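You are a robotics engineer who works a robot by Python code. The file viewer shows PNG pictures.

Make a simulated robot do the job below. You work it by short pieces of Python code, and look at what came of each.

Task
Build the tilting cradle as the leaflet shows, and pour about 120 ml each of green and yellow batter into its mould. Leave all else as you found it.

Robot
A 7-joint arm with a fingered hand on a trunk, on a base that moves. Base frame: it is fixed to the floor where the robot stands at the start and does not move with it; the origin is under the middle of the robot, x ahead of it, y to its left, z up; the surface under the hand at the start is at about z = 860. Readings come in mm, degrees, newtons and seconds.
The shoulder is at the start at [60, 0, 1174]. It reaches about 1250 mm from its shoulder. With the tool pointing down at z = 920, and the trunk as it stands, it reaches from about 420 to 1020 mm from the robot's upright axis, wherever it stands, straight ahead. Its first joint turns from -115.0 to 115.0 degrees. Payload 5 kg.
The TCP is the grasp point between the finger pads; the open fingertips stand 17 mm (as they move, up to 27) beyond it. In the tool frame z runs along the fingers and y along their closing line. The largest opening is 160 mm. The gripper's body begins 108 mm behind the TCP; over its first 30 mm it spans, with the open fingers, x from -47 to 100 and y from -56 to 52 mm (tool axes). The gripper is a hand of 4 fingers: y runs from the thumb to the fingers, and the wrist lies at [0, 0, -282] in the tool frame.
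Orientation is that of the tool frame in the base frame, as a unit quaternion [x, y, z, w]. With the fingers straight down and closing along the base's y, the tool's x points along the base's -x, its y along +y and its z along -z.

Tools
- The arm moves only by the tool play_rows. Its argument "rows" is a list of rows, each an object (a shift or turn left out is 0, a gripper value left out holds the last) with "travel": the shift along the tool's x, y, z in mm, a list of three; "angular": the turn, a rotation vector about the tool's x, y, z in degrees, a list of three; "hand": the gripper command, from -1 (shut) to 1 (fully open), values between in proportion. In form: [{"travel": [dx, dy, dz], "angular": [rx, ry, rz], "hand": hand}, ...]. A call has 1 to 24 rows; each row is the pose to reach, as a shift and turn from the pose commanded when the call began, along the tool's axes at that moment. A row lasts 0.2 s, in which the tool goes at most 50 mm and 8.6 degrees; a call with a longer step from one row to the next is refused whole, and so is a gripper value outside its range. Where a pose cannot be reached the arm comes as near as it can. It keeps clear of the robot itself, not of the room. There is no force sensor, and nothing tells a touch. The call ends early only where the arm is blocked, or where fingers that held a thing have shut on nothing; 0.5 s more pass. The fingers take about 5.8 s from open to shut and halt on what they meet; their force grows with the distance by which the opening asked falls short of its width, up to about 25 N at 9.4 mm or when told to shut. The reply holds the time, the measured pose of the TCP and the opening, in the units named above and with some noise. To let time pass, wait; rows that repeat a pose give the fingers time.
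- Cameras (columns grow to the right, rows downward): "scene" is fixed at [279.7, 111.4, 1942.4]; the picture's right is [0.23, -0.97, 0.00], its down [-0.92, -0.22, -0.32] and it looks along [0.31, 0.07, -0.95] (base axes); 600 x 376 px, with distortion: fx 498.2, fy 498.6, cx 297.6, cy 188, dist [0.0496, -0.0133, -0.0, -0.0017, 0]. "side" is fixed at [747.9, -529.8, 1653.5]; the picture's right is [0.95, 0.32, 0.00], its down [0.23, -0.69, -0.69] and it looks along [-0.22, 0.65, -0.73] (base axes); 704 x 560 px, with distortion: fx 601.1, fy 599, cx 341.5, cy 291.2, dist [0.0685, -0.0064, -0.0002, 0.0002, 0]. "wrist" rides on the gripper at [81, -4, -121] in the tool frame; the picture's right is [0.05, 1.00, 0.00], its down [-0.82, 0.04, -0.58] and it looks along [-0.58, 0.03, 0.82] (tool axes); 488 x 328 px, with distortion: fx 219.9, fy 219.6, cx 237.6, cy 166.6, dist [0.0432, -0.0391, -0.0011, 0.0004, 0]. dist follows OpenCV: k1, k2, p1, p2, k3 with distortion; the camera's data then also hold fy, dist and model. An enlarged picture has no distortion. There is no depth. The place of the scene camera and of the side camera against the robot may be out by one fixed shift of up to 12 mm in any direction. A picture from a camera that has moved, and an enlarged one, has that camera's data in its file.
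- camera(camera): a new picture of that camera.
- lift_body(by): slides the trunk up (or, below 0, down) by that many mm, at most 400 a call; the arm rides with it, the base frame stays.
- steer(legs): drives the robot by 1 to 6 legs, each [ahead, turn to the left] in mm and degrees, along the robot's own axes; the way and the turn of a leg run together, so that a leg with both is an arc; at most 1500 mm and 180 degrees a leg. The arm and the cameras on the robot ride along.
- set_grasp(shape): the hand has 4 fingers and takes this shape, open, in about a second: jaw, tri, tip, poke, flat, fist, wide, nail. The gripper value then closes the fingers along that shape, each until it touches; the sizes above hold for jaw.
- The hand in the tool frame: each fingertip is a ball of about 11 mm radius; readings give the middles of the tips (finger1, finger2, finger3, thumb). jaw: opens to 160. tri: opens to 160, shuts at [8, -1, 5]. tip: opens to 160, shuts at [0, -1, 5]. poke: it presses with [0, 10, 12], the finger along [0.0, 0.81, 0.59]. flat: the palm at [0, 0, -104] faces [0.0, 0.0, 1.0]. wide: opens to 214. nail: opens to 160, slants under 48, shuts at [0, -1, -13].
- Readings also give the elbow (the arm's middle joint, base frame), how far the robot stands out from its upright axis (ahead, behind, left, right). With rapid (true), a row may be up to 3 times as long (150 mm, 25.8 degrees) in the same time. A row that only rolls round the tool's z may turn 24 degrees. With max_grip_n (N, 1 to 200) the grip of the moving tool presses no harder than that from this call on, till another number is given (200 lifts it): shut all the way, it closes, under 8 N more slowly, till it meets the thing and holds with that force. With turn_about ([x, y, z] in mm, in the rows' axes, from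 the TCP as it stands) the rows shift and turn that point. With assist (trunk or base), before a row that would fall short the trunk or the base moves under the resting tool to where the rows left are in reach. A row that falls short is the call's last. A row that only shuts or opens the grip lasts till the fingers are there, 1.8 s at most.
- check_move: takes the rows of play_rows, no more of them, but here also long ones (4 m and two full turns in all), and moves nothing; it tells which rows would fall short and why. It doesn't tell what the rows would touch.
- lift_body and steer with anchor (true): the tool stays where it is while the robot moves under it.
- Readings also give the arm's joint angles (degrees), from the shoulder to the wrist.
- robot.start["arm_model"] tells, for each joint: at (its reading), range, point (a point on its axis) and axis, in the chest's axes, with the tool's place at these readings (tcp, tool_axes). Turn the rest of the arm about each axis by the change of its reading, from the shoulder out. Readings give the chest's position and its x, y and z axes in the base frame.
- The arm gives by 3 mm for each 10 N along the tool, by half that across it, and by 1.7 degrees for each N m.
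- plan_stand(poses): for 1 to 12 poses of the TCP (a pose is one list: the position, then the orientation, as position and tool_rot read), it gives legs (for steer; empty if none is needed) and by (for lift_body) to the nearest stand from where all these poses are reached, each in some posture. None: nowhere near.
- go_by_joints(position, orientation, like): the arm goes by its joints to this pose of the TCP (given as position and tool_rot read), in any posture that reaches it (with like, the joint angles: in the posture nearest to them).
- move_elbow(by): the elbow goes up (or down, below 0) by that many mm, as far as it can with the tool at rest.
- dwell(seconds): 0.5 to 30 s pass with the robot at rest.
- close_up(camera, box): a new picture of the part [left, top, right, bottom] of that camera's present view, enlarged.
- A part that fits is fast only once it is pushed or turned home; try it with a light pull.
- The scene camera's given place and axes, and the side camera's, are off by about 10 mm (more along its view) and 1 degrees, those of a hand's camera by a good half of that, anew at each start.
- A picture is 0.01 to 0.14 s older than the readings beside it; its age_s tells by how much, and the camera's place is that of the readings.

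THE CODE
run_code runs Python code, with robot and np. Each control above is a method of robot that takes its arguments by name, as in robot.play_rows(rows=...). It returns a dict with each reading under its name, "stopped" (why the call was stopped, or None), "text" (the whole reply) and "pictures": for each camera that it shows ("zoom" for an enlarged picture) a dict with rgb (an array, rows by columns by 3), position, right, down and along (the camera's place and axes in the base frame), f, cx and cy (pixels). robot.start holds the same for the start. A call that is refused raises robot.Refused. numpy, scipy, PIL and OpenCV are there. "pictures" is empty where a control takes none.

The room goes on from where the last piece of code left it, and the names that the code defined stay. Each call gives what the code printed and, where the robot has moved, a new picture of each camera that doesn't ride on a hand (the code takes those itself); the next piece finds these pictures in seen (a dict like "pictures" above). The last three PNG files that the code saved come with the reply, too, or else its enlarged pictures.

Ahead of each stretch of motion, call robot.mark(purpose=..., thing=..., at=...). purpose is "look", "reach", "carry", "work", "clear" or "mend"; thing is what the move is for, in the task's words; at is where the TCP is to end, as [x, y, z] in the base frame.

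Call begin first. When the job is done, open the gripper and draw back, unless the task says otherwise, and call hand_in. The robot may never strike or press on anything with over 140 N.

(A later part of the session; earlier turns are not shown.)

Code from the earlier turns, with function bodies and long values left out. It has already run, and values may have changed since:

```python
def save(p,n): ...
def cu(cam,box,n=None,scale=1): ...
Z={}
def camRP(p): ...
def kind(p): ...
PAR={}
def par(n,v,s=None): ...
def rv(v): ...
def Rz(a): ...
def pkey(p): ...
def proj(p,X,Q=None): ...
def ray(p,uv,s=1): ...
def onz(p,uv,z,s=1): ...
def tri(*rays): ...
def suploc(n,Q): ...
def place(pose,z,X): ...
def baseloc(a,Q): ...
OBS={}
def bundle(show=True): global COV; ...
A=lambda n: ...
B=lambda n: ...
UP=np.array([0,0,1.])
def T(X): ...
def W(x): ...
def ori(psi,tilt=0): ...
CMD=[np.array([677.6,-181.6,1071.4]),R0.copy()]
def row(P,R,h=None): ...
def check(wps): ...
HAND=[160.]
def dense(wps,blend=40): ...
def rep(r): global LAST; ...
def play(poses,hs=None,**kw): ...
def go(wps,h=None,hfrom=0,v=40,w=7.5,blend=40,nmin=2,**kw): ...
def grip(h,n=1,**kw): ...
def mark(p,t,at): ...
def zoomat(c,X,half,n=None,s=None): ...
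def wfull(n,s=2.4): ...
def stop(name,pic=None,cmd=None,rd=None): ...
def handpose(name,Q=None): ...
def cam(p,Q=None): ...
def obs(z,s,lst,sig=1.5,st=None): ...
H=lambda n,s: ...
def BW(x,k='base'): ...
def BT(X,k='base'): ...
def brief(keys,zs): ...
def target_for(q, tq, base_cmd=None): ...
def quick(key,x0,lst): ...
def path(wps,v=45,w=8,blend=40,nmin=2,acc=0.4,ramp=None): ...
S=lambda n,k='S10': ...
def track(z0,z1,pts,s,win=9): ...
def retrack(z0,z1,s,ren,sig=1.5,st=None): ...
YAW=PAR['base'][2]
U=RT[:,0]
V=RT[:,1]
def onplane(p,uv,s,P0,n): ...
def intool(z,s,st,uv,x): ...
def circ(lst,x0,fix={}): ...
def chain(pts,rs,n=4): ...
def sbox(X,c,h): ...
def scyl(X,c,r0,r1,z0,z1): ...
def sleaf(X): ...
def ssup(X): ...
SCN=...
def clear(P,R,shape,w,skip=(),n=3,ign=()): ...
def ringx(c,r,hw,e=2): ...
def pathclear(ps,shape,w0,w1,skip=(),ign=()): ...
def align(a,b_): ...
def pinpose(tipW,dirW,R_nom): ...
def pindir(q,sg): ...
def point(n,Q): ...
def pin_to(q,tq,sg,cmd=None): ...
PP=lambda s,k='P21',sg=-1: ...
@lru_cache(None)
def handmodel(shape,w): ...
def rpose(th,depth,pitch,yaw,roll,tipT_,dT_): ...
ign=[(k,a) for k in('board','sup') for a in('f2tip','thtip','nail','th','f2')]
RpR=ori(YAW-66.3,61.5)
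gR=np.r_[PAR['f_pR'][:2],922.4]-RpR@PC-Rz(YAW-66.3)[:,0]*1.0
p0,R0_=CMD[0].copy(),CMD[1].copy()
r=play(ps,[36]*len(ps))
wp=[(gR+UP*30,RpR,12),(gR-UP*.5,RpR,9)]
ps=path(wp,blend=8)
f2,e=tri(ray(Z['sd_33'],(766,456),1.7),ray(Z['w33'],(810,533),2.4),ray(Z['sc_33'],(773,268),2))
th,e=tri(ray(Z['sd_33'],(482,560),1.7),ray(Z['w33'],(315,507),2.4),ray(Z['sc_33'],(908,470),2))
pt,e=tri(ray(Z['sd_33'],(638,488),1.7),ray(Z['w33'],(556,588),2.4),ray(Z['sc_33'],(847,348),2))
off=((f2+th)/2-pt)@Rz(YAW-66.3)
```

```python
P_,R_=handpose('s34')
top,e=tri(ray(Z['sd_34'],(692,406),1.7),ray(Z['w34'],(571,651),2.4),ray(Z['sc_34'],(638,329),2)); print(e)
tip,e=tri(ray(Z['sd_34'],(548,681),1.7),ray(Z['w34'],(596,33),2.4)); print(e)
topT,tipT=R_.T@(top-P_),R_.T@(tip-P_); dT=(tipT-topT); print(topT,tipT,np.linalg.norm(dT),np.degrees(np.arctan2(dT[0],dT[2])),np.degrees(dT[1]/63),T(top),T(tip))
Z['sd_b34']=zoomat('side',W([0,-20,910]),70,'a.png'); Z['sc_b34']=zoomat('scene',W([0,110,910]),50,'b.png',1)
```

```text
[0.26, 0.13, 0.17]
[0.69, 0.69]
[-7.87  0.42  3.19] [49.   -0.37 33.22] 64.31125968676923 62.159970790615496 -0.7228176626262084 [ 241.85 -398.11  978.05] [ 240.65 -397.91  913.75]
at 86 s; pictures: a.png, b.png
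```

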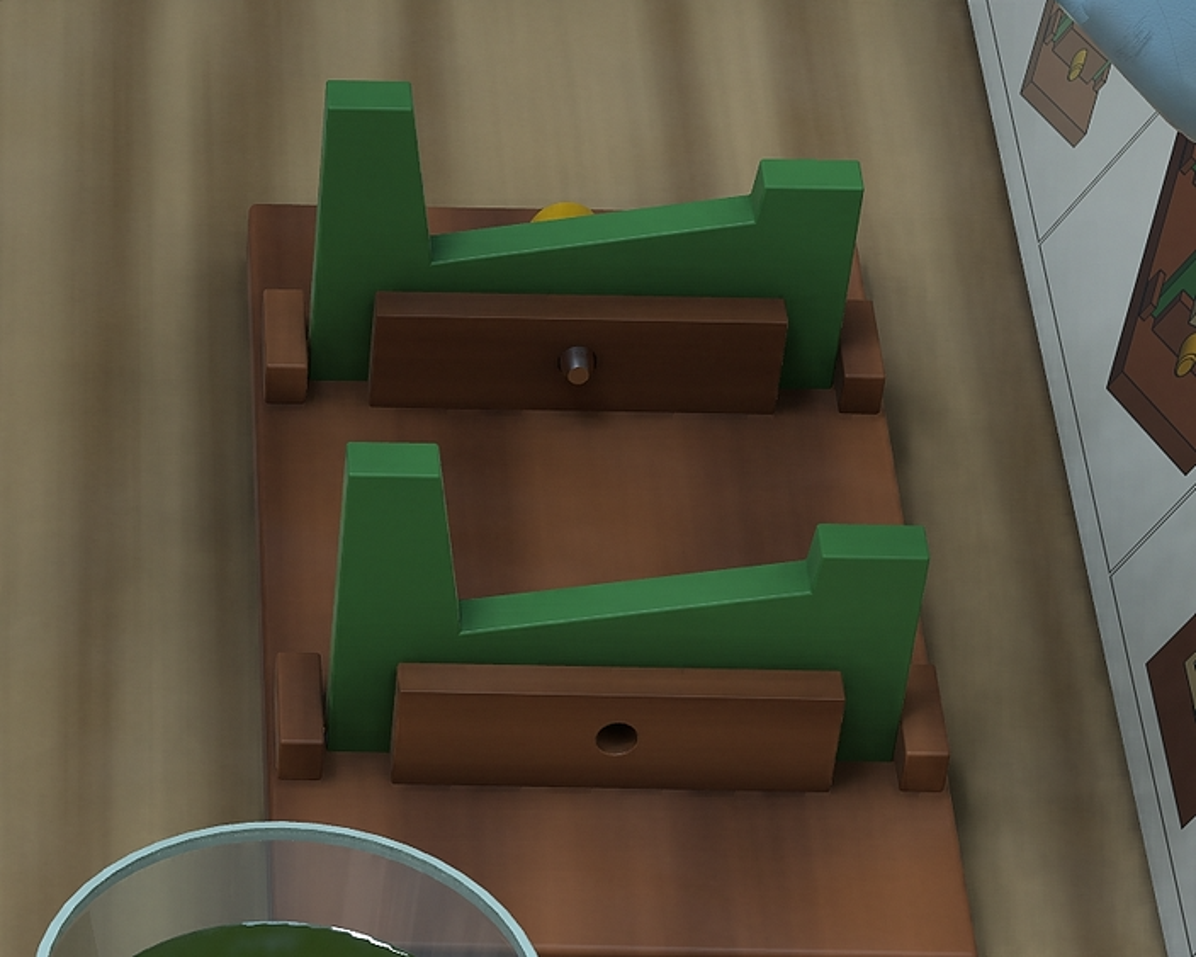

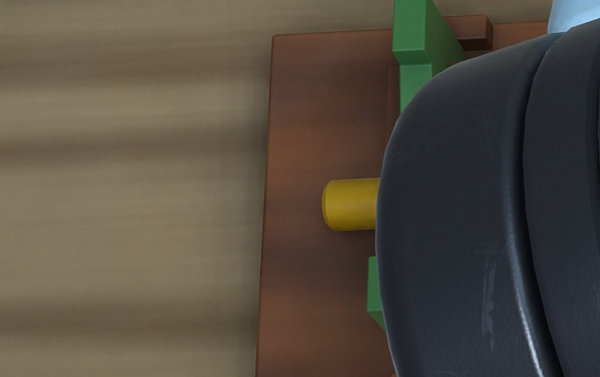

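```python
b2='base2'
PAR[b2]=quick(b2,PAR['base'],[('sd_b34',1.7,[((b2,'k',-1,-1,0,-1,1),(398,662)),((b2,'k',-1,-1,1,-1,1),(399,690)),((b2,'k',-1,-1,0,1,1),(840,671)),((b2,'k',-1,-1,1,1,1),(846,700)),((b2,'k',-1,-1,1,1,0),(830,792)),((b2,'k',-1,-1,1,-1,0),(391,782)),((b2,'h',-1,-1,1),(616,739)),((b2,'k',1,-1,1,1,0),(774,414)),((b2,'k',1,-1,1,-1,0),(370,406)),((b2,'k',1,-1,0,1,1),(784,299)),((b2,'k',1,-1,0,-1,1),(376,291))],1.5),('sc_b34',1,[((b2,'c',1,1,1),(273,35))],1)])
BS=T(np.r_[PAR[b2][:2],0]); dy=PAR[b2][2]-YAW; print(BS,dy)
HR=BW([0,-86.3,31.1],b2)
def rpose(depth,pitch,yaw,roll,dz=0):
    d=Rz(PAR[b2][2])@pindir([0,0,0,-yaw,-pitch],1); R=rv(V*(-roll))@ori(YAW-90,-28); R=align(R@dT,d)@R
    return HR+UP*dz+d*depth-R@tipT,R
for depth,mx in [(-4,6.5),(7,6),(15,3),(25,1.5),(40,.7)]:
    l=[]
    for ang in [0,20,35,50]:
        for roll in range(-8,3,1):
            pitch,yaw=mx*np.cos(np.radians(ang)),mx*np.sin(np.radians(ang))
            P,R=rpose(depth,pitch,yaw,roll,.3); a=clear(P,R,'tiph',15,ign=ign,n=3); nl=clear(P,R,'tiph',15,skip=[k for k in SCN if k not in('board','sup')],n=1)[0]
            l.append((min(a[0][0],nl[0]+6),round(pitch,1),round(yaw,1),roll,a,nl))
    print(depth,max(l))
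```

```text
base2 [600.35 432.07  16.63] +- [0.11 0.15 0.07] rms 0.5012632214815279
[-0.73 -6.11  0.  ] -0.13833070412990622
-4 (4.8, np.float64(6.1), np.float64(2.2), -8, [(4.8, 'cup', 'th'), (5.0, 'table', 'f3tip'), (8.4, 'tray', 'f3')], (9.6, 'board', 'nail'))
7 (7.0, np.float64(6.0), np.float64(0.0), -6, [(7.0, 'table', 'f3tip'), (7.3, 'cup', 'th'), (16.2, 'tray', 'f3')], (6.5, 'board', 'nail'))
15 (4.1, np.float64(3.0), np.float64(0.0), -4, [(4.1, 'cup', 'th'), (5.7, 'table', 'f3tip'), (11.6, 'board', 'f3tip')], (3.9, 'board', 'nail'))
25 (6.4, np.float64(1.4), np.float64(0.5), -2, [(6.4, 'board', 'f3tip'), (6.4, 'cup', 'th'), (6.8, 'table', 'f3tip')], (3.0, 'board', 'nail'))
40 (7.2, np.float64(0.7), np.float64(0.2), 2, [(7.4, 'board', 'f3tip'), (11.0, 'sup', 'f1'), (12.4, 'table', 'f3tip')], (1.2, 'board', 'nail'))
at 86 s; pictures: none, as the robot has not moved
```

```python
Ph,Rh=rpose(-6,6,1,-6,9)
wp=[(CMD[0]+UP*55-U*25,ori(YAW-66,52)),(W([60,-220,1045]),ori(YAW-84,0)),(Ph+UP*75,Rh),(Ph,Rh,18)]
ps=path(wp,v=45,w=8,blend=40); pathclear(ps,'tiph',15,15,['pR'])
print([T(P+R@tipT).round().tolist() for P,R in ps[-8:]])
r=check(wp)
mark('carry','second pin',Ph)
r=play(ps); print(r['elbow'])
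stop('s35')
Z['w35']=cu('wrist',[110,15,390,203],'a.png',2.4); Z['sd_35']=zoomat('side',W([-10,-130,915]),62,'b.png'); Z['sc_35']=zoomat('scene',W([-20,-140,910]),50,'c.png')
```

```text
17 rows; min (6.0, 'cup', 'th') [23, 40, 58, 79, 77, 79, 75, 65, 57, 57, 61, 52, 43, 31, 18, 8, 6]
[[51.0, -166.0, 1005.0], [32.0, -141.0, 998.0], [14.0, -118.0, 987.0], [2.0, -103.0, 967.0], [-1.0, -99.0, 947.0], [-1.0, -98.0, 930.0], [-1.0, -98.0, 912.0], [-1.0, -98.0, 904.0]]
every row is in reach
fingertips at the last pose, as now bent (base frame): [[731.0, 345.0, 914.0], [660.0, 296.0, 909.0], [742.0, 290.0, 892.0], [626.0, 285.0, 915.0]]
t 89.8 stop None T [  -0.12 -155.4   916.5 ] err(base) [-0.68  0.63 -0.25] [ 0.07 -0.19 -0.04] w 14.2 
  j [1.2, 43.7, 24.7, 102.7, 7.6, 41.6, -3.2] tips [[29.1, 97.6, 4.7], [0.1, 17.4, 5.6], [-30.1, 95.6, 3.6], [0.2, -19.9, 3.5]] trunk [-529.0, 461.0]
[435.4, 10.3, 1508.4]
stop s35 read-cmd [-0.68  0.63 -0.25] pic-cmd [-1.24  0.25  0.26] [-0.03 -0.05  0.04]
at 90 s; pictures: scene, side, a.png, b.png, c.png
```

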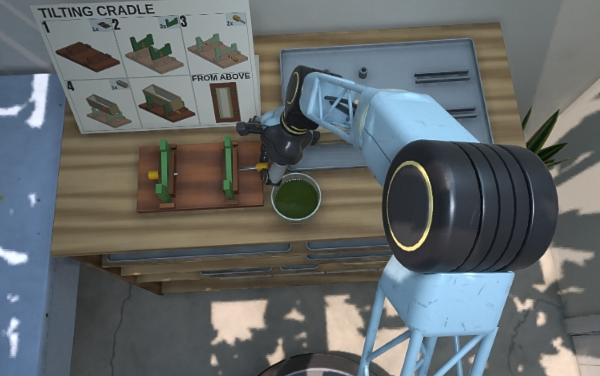

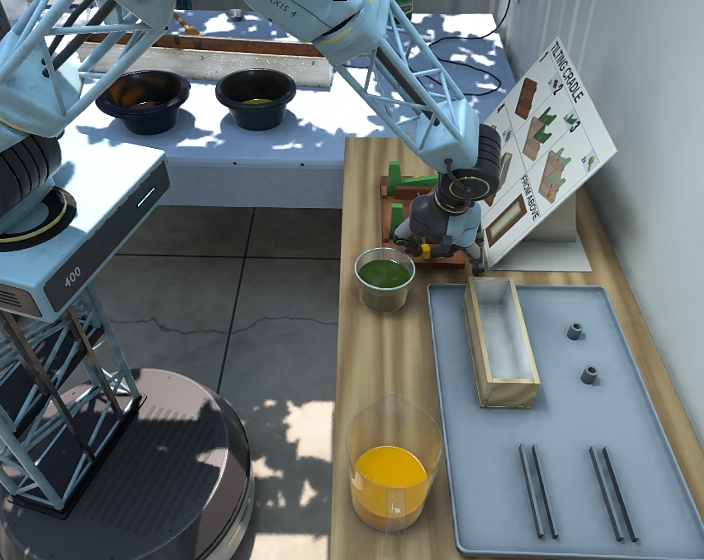

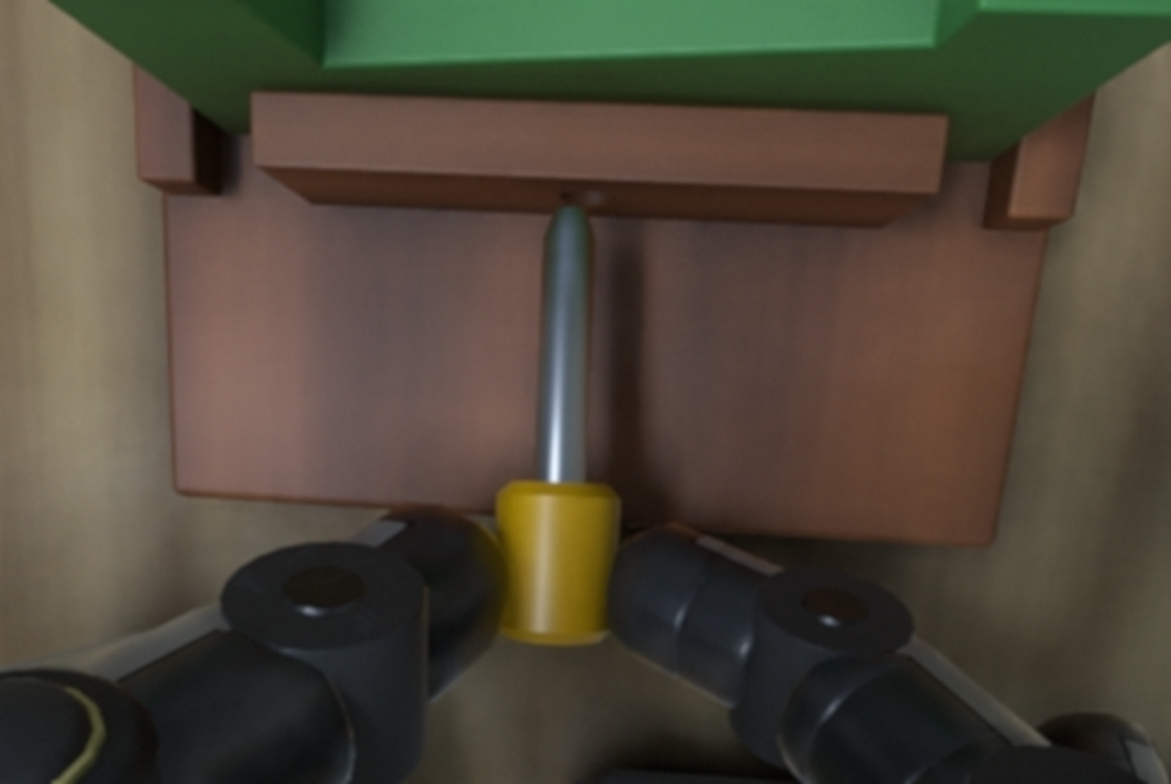

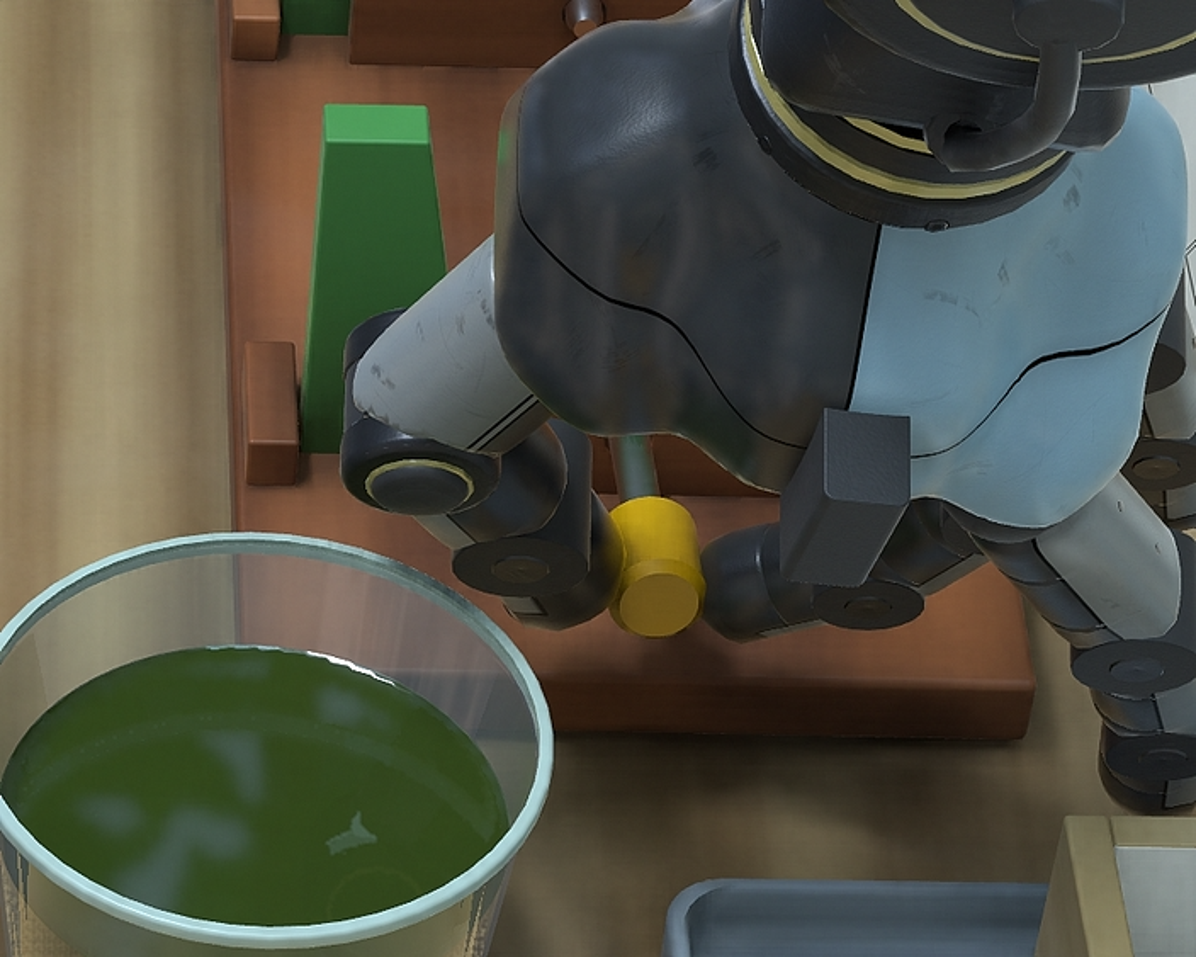

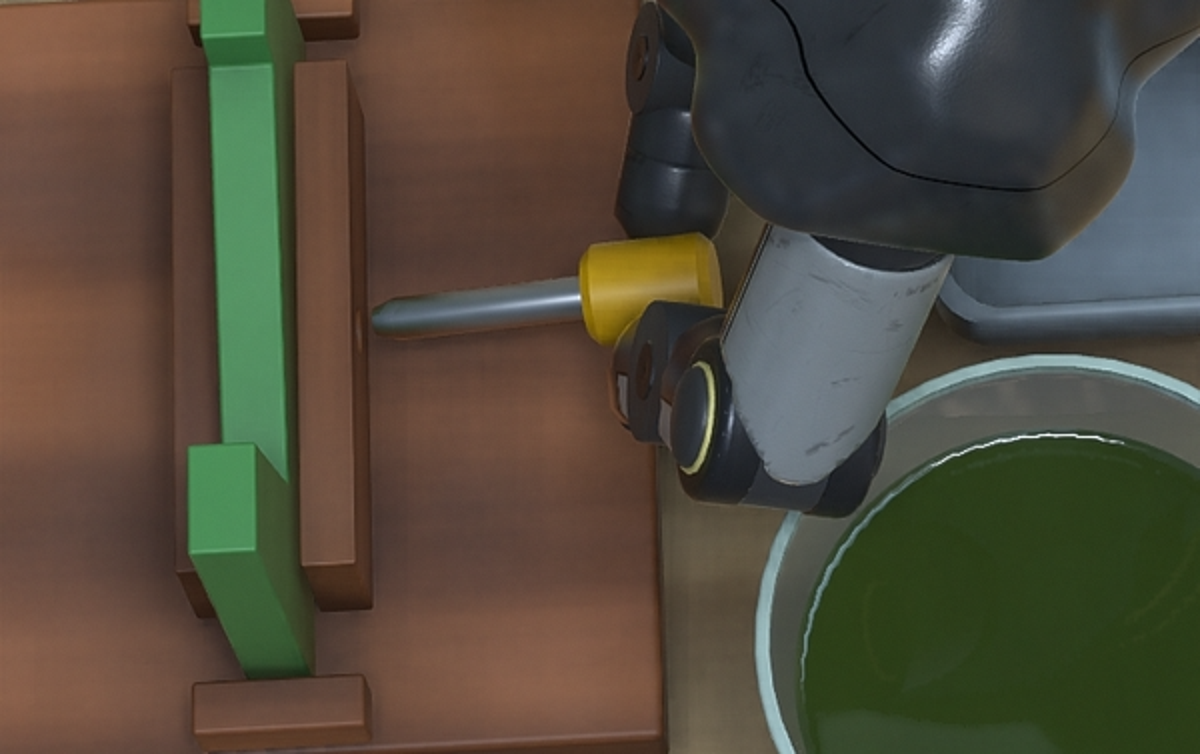

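```python
_point2=point
def point(n,Q):
    if n[0]=='P2':
        q=Q[n[1]]; return place(Q['base2'],Q['ztab'][0],q[:3]-pindir(q,1)*n[2])
    return _point2(n,Q)
par('P35',[0,-92,40,-1,-6]); PP=lambda s,k='P35':('P2',k,s)
obs('sd_b34',1.7,[((b2,'k',-1,-1,0,-1,1),(398,662)),((b2,'k',-1,-1,1,-1,1),(399,690)),((b2,'k',-1,-1,0,1,1),(840,671)),((b2,'k',-1,-1,1,1,1),(846,700)),((b2,'k',-1,-1,1,1,0),(830,792)),((b2,'k',-1,-1,1,-1,0),(391,782)),((b2,'h',-1,-1,1),(616,739)),((b2,'k',1,-1,1,1,0),(774,414)),((b2,'k',1,-1,1,-1,0),(370,406))])
obs('w35',2.4,[(PP(0),(571,205)),(PP(42),(558,500)),(PP(64),(551,638)),((b2,'k',-1,-1,0,-1,1),(251,91)),((b2,'k',-1,-1,1,-1,1),(254,164)),((b2,'k',-1,-1,1,-1,0),(313,203)),((b2,'k',-1,-1,0,1,1),(948,115)),((b2,'k',-1,-1,1,1,1),(938,194)),((b2,'k',-1,-1,1,1,0),(882,228)),((b2,'c',-1,-1,1),(175,493)),((b2,'c',1,-1,1),(994,546)),((b2,'s',-1,1,0,-1,1),(1008,218)),((b2,'s',-1,-1,0,-1,1),(193,181))],2.5,st='s35')
obs('sd_35',1.7,[(PP(64),(659,604))])
obs('sc_35',2,[(PP(0),(374,321)),(PP(42),(596,294.5)),((b2,'k',-1,-1,1,-1,1),(355,562)),((b2,'k',-1,-1,1,-1,0),(373,608)),((b2,'k',-1,-1,1,1,1),(347,60))])
brief(['P35','base2','e_s35'],['w35','sd_35','sc_35'])
```

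```text
w35 rms 0.64 []
sd_35 rms 0.25 []
sc_35 rms 0.47 []
P35 [ -2.35 -90.36  42.82  -1.58  -5.13] +- [0.34 0.23 1.04 0.37 0.88]
base2 [600.74 431.91  16.61] +- [0.35 0.33 0.09]
e_s35 [-0.83  0.39  0.12 -0.01  0.01  0.05] +- [0.36 0.36 0.35 0.1  0.1  0.09]
at 90 s; pictures: none, as the robot has not moved
```

```python
_point3=point
def hdir(q): return np.array([np.sin(np.radians(q[3])),np.sin(np.radians(q[4])),np.cos(np.radians(q[3]))])
def point(n,Q):
    if n[0]=='PH':
        q=Q['PH']; P,R=handpose(n[1],Q); return P+R@(q[:3]-hdir(q)*n[2])
    return _point3(n,Q)
par('PH',[*tipT,62,-.7])
for z in ['w35','sd_35','sc_35']: OBS[z]=[((('PH','s35',n[2]) if n[0]=='P2' else n),u,s) for n,u,s in OBS[z]]
PAR.pop('P35')
obs('sd_34',1.7,[(('PH','s34',64),(692,406)),(('PH','s34',0),(548,681),3)])
obs('w34',2.4,[(('PH','s34',64),(571,651)),(('PH','s34',0),(596,36)),(('PH','s34',42),(577,447))],3,st='s34')
obs('sc_34',2,[(('PH','s34',64),(638,329))])
brief(['PH','base2','e_s35','e_s34'],['w35','sd_35','sc_35','sd_34','w34','sc_34'])
tipT=PAR['PH'][:3].copy(); dT=hdir(PAR['PH'])
print(BT(point(('PH','s35',0),PAR),b2),BT(point(('PH','s35',64),PAR),b2),BT(CMD[0]+CMD[1]@tipT,b2))
```

```text
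w35 rms 0.74 [(('PH', 's35', 0), [0.2, 2.5])]
sd_35 rms 0.22 []
sc_35 rms 0.48 []
sd_34 rms 0.62 []
w34 rms 0.46 []
sc_34 rms 0.42 []
PH [49.42 -0.99 33.4  62.   -0.92] +- [0.31 0.3  0.57 0.39 0.24]
base2 [600.67 431.86  16.61] +- [0.34 0.32 0.09]
e_s35 [-0.85  0.35  0.12 -0.02  0.01  0.05] +- [0.35 0.34 0.34 0.1  0.1  0.08]
e_s34 [ 0.28 -0.05  0.24  0.01 -0.02  0.  ] +- [0.39 0.37 0.39 0.1  0.1  0.1 ]
[ -2.01 -90.47  41.65] [  -0.58 -154.09   48.52] [ -0.73 -91.51  41.56]
at 90 s; pictures: none, as the robot has not moved
```

```python
HR=BW([0.7,-86.3,31.1],b2)
mark('work','second pin',rpose(40,.5,0,1)[0])
go([rpose(-3.2,6,.5,-6,0)],v=5)
stop('s36')
Z['w36']=cu('wrist',[110,15,390,203],'a.png',2.4); Z['sd_36']=zoomat('side',W([-10,-130,915]),62,'b.png',1); Z['sc_36']=zoomat('scene',W([-20,-140,910]),50,'c.png')
```

```text
rows 5
t 91.0 stop None T [   0.14 -153.49  906.8 ] err(base) [-1.09  0.43  0.31] [-0.19 -0.19  0.29] w 14.2 
  j [0.9, 44.6, 24.5, 102.7, 7.7, 40.5, -3.0] tips [[29.1, 97.6, 4.7], [0.1, 17.4, 5.6], [-30.1, 95.6, 3.6], [0.2, -19.9, 3.5]] trunk [-529.0, 461.0]
stop s36 read-cmd [-1.09  0.43  0.31] pic-cmd [-2.38  1.39 -0.91] [-0.06  0.16  0.25]
at 91 s; pictures: scene, side, a.png, b.png, c.png
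```

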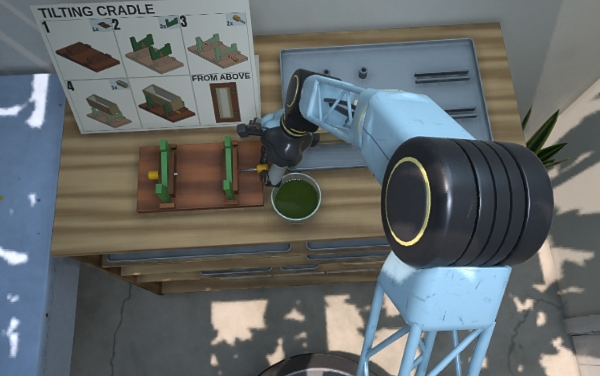

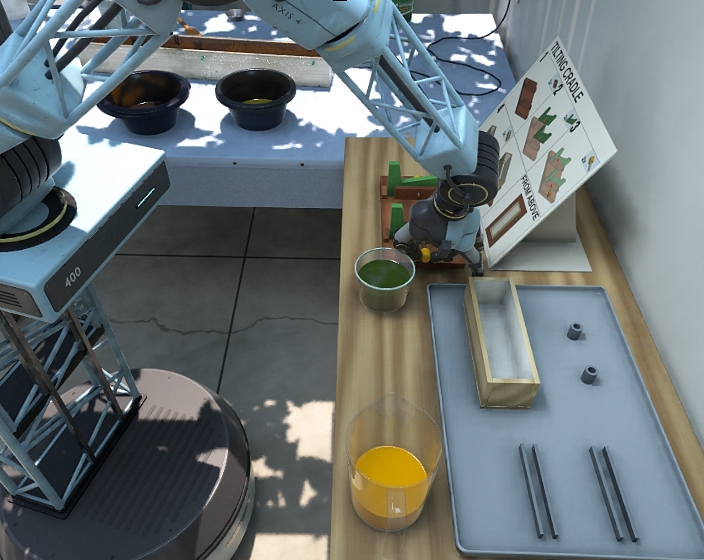

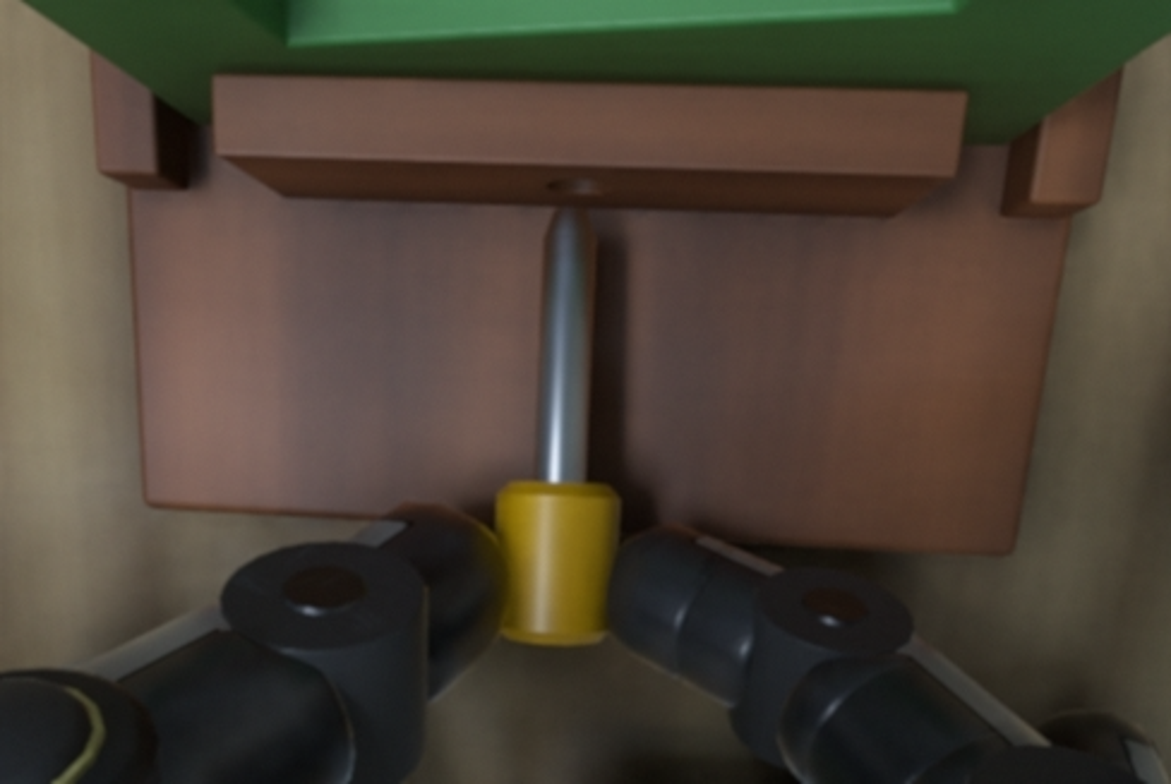

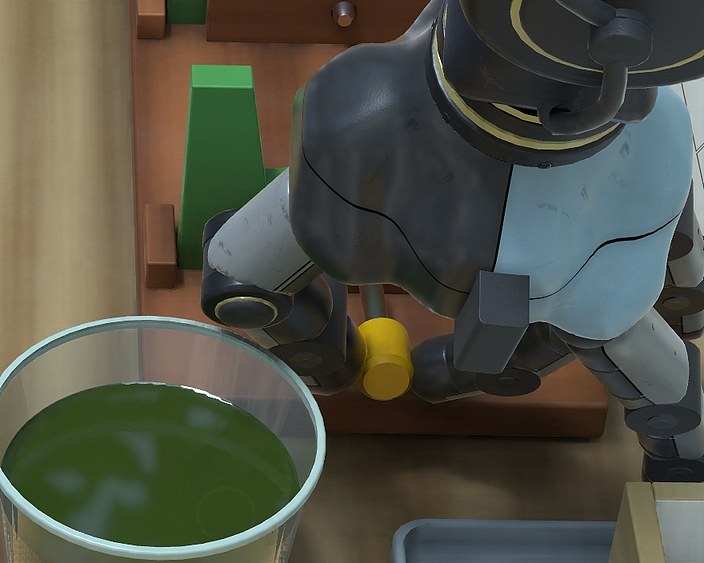

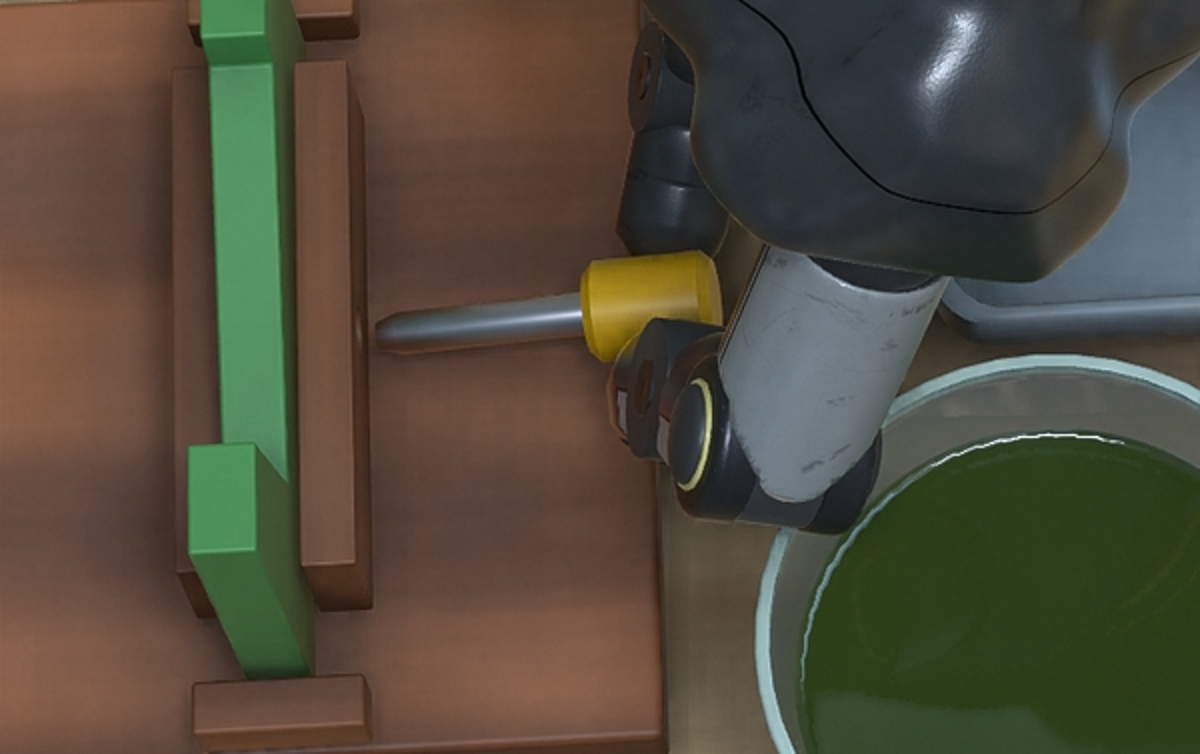

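```python
HR=BW([1.6,-86.3,31.1],b2)
sch=np.array([[-3,6,.5,-6],[4,5.8,.3,-6],[10,4.3,0,-5],[15,3,0,-4],[25,1.4,0,-2],[33,.8,0,-1],[41,.5,0,0]])
def rp(d): return rpose(d,*[np.interp(d,sch[:,0],sch[:,k]) for k in(1,2,3)],.2)
ps=[rp(d) for d in [-2,0,2.5,5.5,9,12.5,16,19.5,23,26,28]]; pathclear(ps,'tiph',15,15,['pR'],ign)
play(ps)
Z['w37']=cu('wrist',[110,15,390,203],'a.png',1.5); Z['sc_37']=zoomat('scene',W([-20,-140,910]),50,'c.png')
```

```text
11 rows; min (3.1, 'cup', 'th') [3, 5, 5, 4, 4, 3, 3, 4, 5, 5, 5]
t 93.5 stop None T [   0.7  -122.85  899.2 ] err(base) [-0.6   0.9  -1.66] [ 0.18 -0.1  -0.02] w 14.1 
  j [4.4, 45.9, 29.6, 106.0, 11.1, 33.3, -7.5] tips [[29.1, 97.6, 4.7], [0.1, 17.4, 5.6], [-30.1, 95.6, 3.6], [0.2, -19.9, 3.5]] trunk [-529.0, 461.0]
at 94 s; pictures: scene, side, a.png, c.png
```

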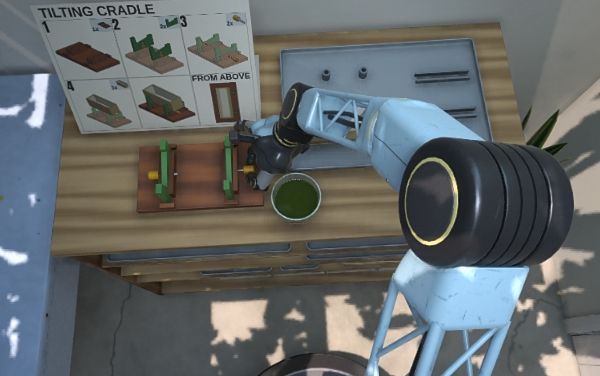

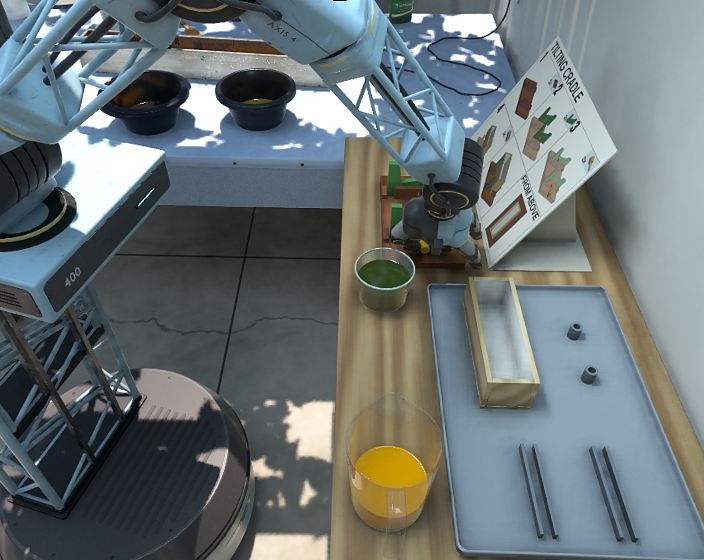

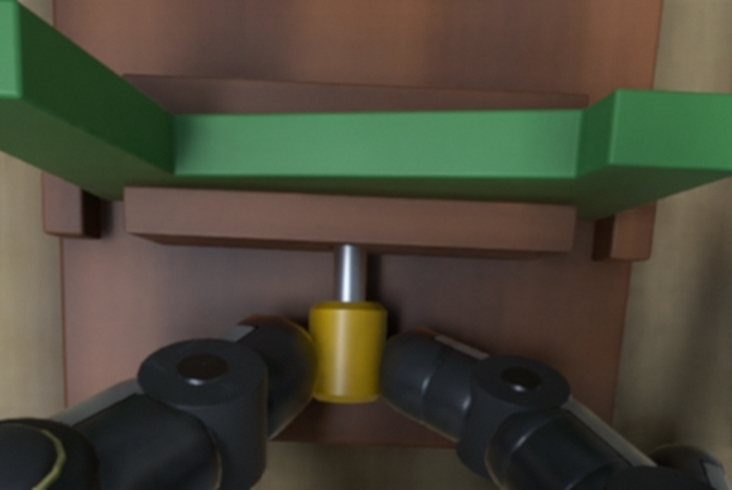

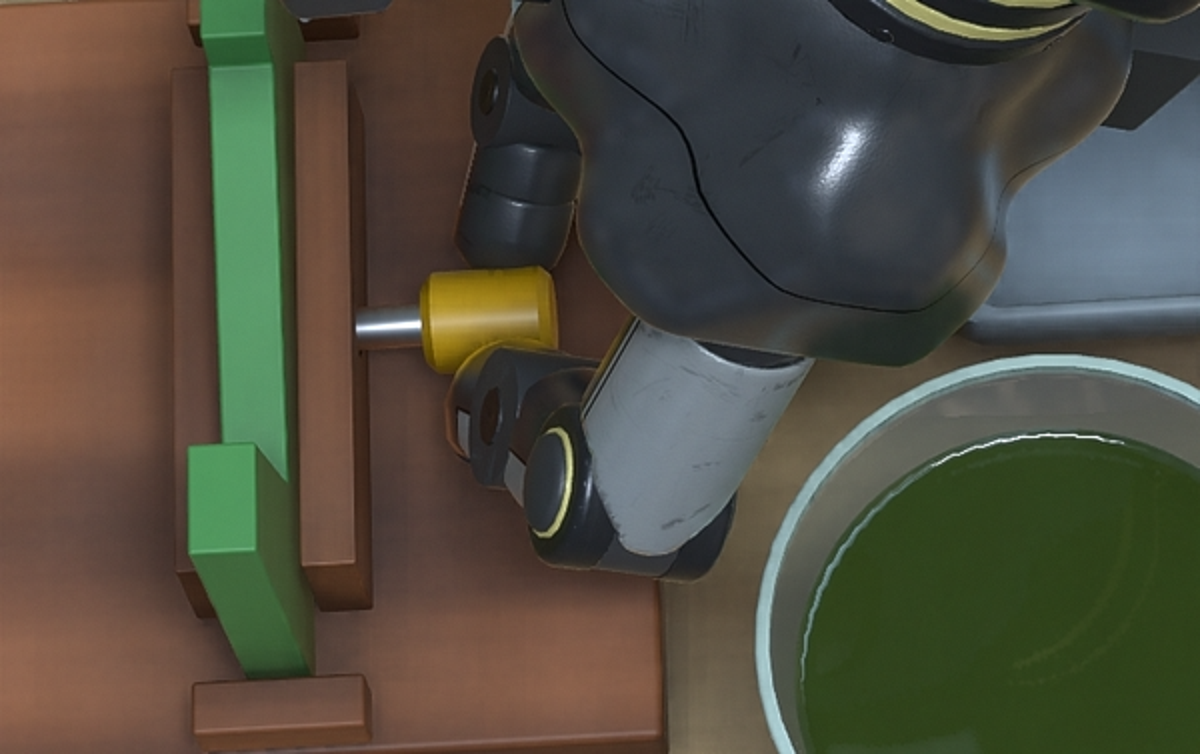

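```python
play([rp(d) for d in [30.5,33.5,36.5,39,41,42.5]])
Z['w38']=cu('wrist',[160,80,340,200],'a.png',1.5); Z['sc_38']=zoomat('scene',W([-20,-140,910]),50,'c.png')
print(track('sc_37','sc_38',[(373,608),(189,445),(1050,357)],2))
```

```text
t 95.0 stop None T [   1.22 -111.42  901.  ] err(base) [ 0.89 -1.76  0.63] [0.08 0.   0.11] w 13.7 
  j [4.6, 46.0, 30.8, 106.8, 11.7, 31.0, -8.2] tips [[29.1, 97.6, 4.7], [0.1, 17.4, 5.6], [-30.1, 95.6, 3.6], [0.2, -19.9, 3.5]] trunk [-529.0, 461.0]
[array([373., 608.]), array([189., 445.]), array([1049.6,  357. ])]
at 95 s; pictures: scene, side, a.png, c.png
```

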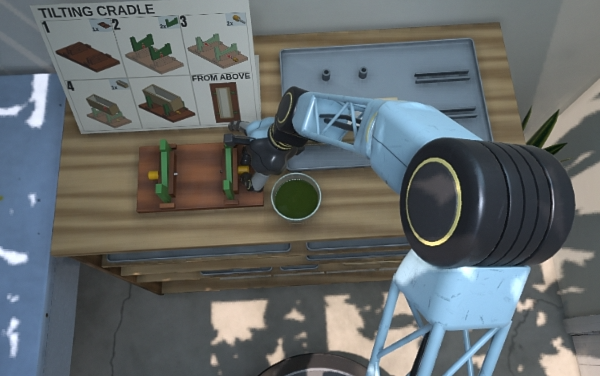

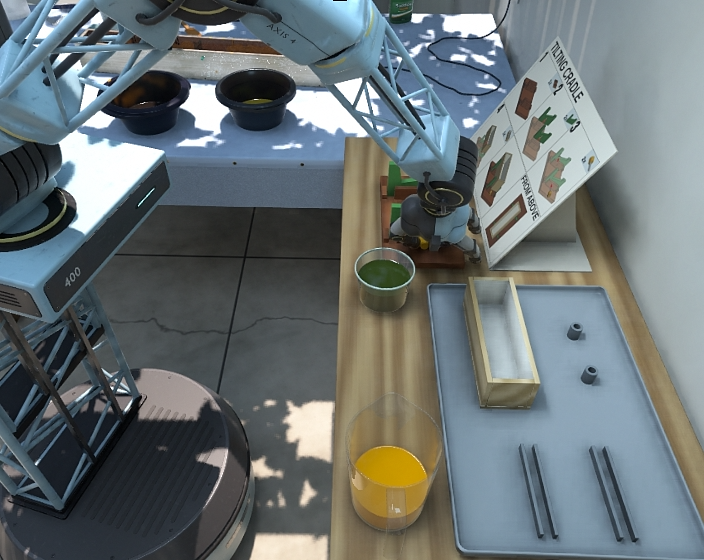

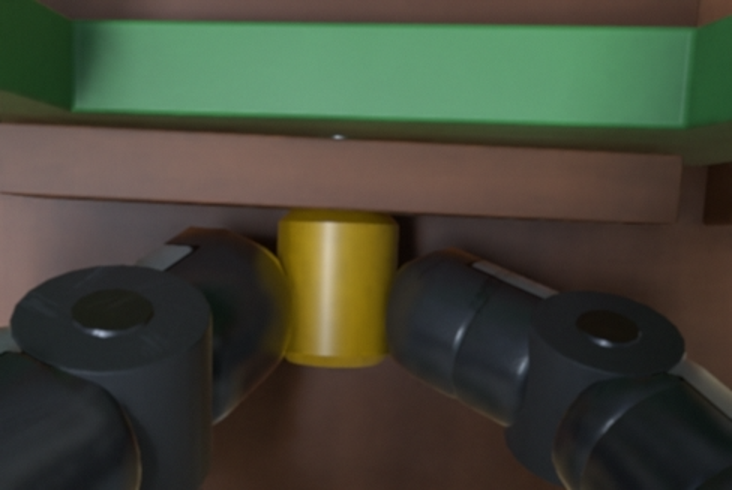

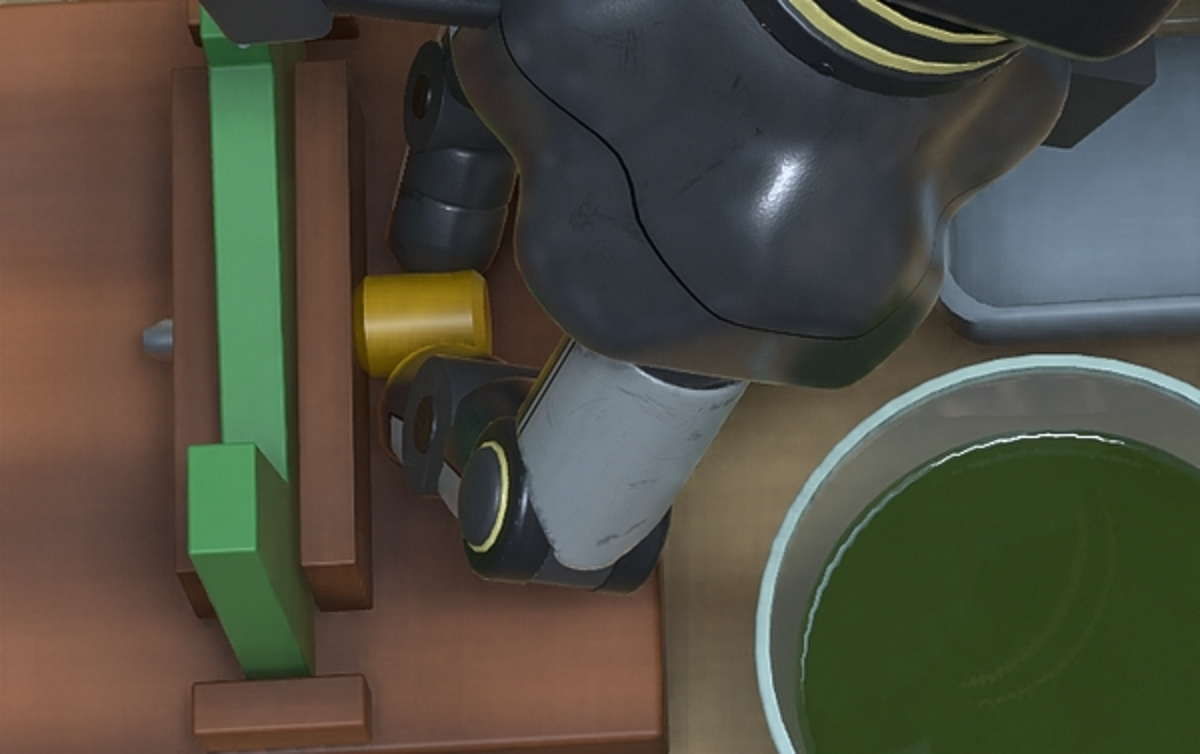

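```python
go([(CMD[0]+V*3.0,CMD[1])],v=2.5,nmin=2)
Z['sc_39']=zoomat('scene',W([-20,-140,910]),50,'c.png',1)
print(track('sc_38','sc_39',[(373,608),(189,445),(146,340),(485,275)],2))
```

```text
rows 4
t 96.3 stop None T [   1.39 -108.44  900.6 ] err(base) [ 1.06 -1.74  0.23] [-0.06 -0.13 -0.08] w 13.7 
  j [4.2, 45.9, 30.7, 106.9, 11.8, 30.7, -7.8] tips [[29.1, 97.6, 4.7], [0.1, 17.4, 5.6], [-30.1, 95.6, 3.6], [0.2, -19.9, 3.5]] trunk [-529.0, 461.0]
[array([355.8, 606. ]), array([171. , 443.4]), array([126.4, 336. ]), array([467. , 273.4])]
at 96 s; pictures: scene, side, c.png
```

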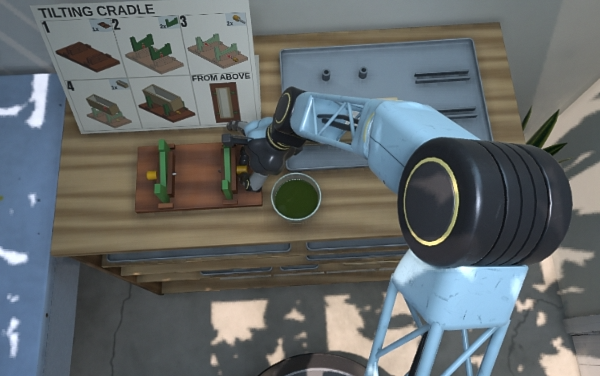

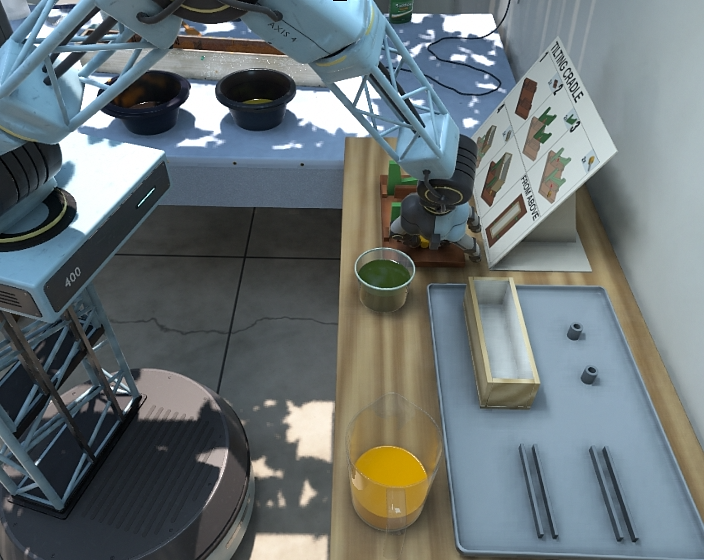

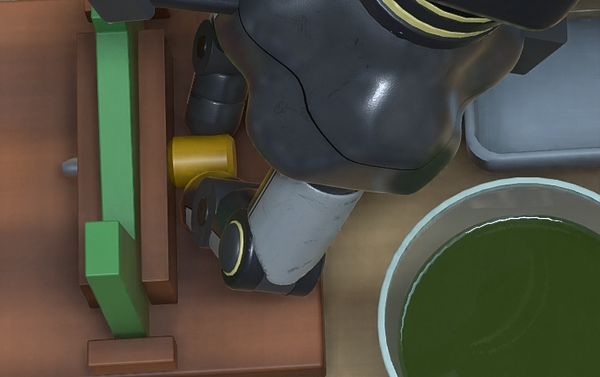

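```python
BS=BS+[0,3.3,0]; SCN['pR']=lambda X:scyl(X,[240.7,-398.3],10,10,866,891)
p0,R0_=CMD[0].copy(),CMD[1].copy()
RM=ori(PAR['M'][2]-90); gM=np.r_[PAR['M'][:2],918.]+RM[:,1]*1.3
mark('clear','second pin',p0+UP*90)
play([(p0-V*.7,R0_),(p0-V*1.2,R0_),(p0-V*1.2,R0_)],[26]*3)
wp=[(p0+UP*25-V*3,R0_,18),(p0+UP*105-V*20-U*5,rv(U*-5)@R0_,35),(gM+UP*85,RM)]
ps=path(wp,blend=35); pathclear(ps,'tiph',26,26); pathclear(ps,'tip',26,100)
mark('reach','mould',gM)
play(ps,[26,26,26]+[100]*(len(ps)-3))
r=robot.set_grasp(shape='jaw'); HAND[0]=160; rep(r)
Z['sc_40']=zoomat('scene',W([0,0,910]),75,'a.png')
```

```text
t 98.2 stop None T [   1.2  -107.34  899.2 ] err(base) [ 0.21  0.41 -1.17] [0.08 0.   0.11] w 25.8 
  j [4.2, 46.0, 30.8, 106.8, 11.8, 30.8, -7.8] tips [[30.0, 120.4, -10.9], [-0.1, 22.9, 5.8], [-29.6, 117.2, -7.6], [0.3, -26.0, 4.2]] trunk [-529.0, 461.0]
11 rows; min (3.4, 'sup', 'nail') [3, 10, 27, 41, 61, 45, 47, 49, 48, 48, 48]
11 rows; min (3.4, 'sup', 'nail') [3, 10, 24, 39, 57, 49, 49, 50, 50, 50, 51]
t 100.9 stop None T [ 100.79 -348.09 1001.5 ] err(base) [-1.13  0.93 -1.5 ] [-0.09  0.07 -0.1 ] w 99.2 
  j [-2.4, 40.7, 11.8, 87.1, -9.7, 53.2, 0.3] tips [[30.5, 118.2, -9.3], [0.1, 60.1, 7.0], [-29.8, 123.4, -13.5], [-0.2, -62.8, 4.0]] trunk [-529.0, 461.0]
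t 101.8 stop None T [ 100.68 -347.75 1001.5 ] err(base) [-1.33  1.23 -1.5 ] [-0.16 -0.02 -0.1 ] w 159.6 
  j [-2.5, 40.7, 11.8, 87.1, -9.7, 53.1, 0.4] tips [[29.7, 92.4, 6.0], [-0.4, 89.8, 7.0], [-30.6, 92.7, 4.8], [-0.4, -88.8, 6.0]] trunk [-529.0, 461.0]
at 102 s; pictures: scene, side, a.png
```

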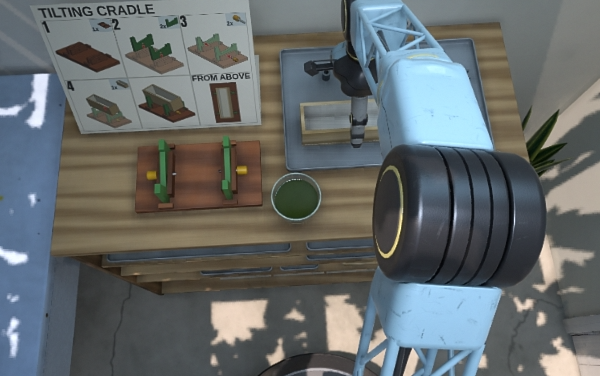

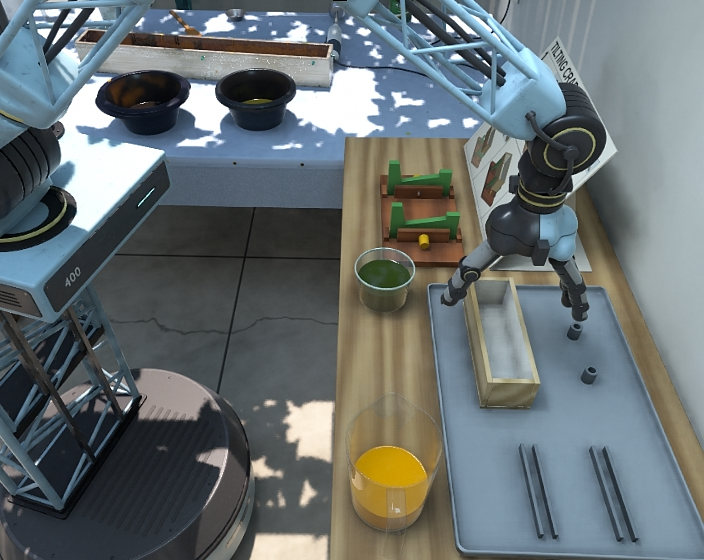

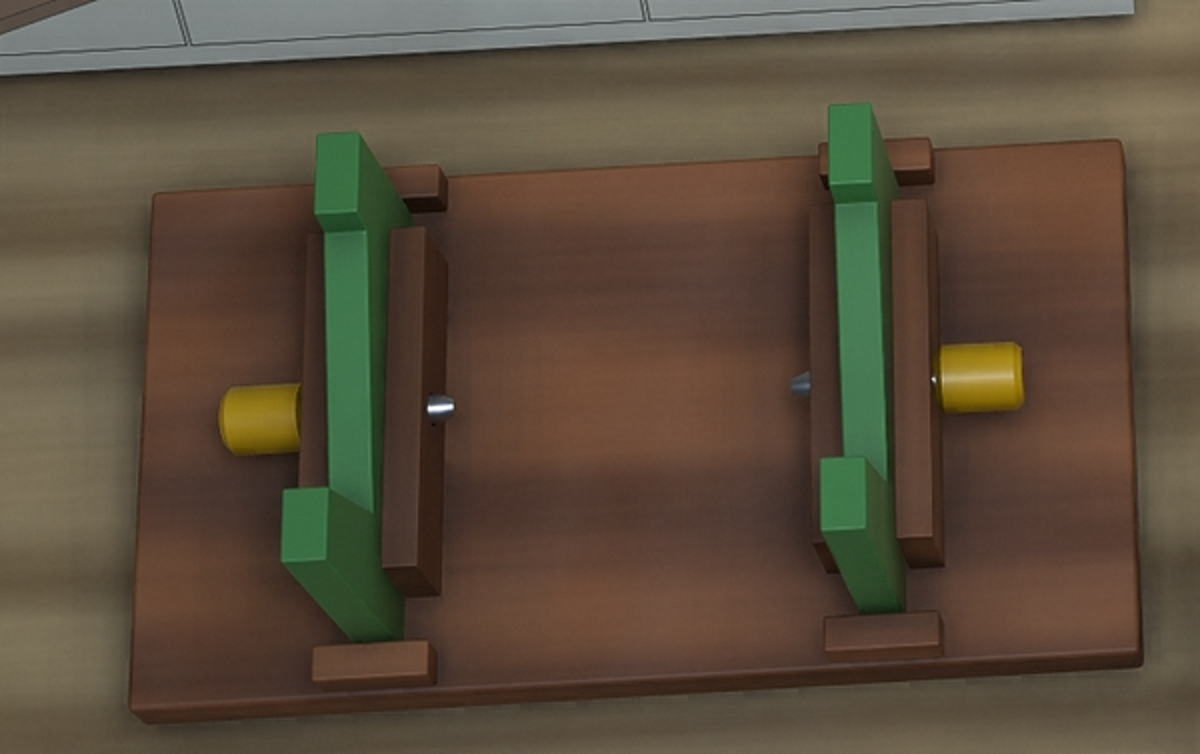

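```python
Z['sc_41']=zoomat('scene',W([0,-75,895]),25,'a.png'); Z['sc_42']=zoomat('scene',W([0,75,895]),25,'b.png')
b3='base3'
PAR[b3]=quick(b3,PAR[b2],[('sc_40',2,[((b3,'k',-1,-1,1,-1,1),(931,536)),((b3,'k',-1,-1,1,-1,0),(944,566)),((b3,'k',-1,-1,1,1,1),(925,199)),((b3,'k',1,-1,1,-1,1),(417,565)),((b3,'k',1,-1,1,-1,0),(441,595)),((b3,'k',1,-1,1,1,1),(425,227)),((b3,'c',1,1,1),(153,194)),((b3,'c',1,-1,1),(1122,139)),((b3,'c',-1,-1,0),(1143,666)),((b3,'c',-1,1,1),(129,710))],1.5)])
print(T(np.r_[PAR[b3][:2],0]))
```

```text
base3 [599.92 435.13  16.89] +- [0.14 0.14 0.07] rms 0.6203466663547579
[-0.27 -3.05  0.  ]
at 102 s; pictures: a.png, b.png
```

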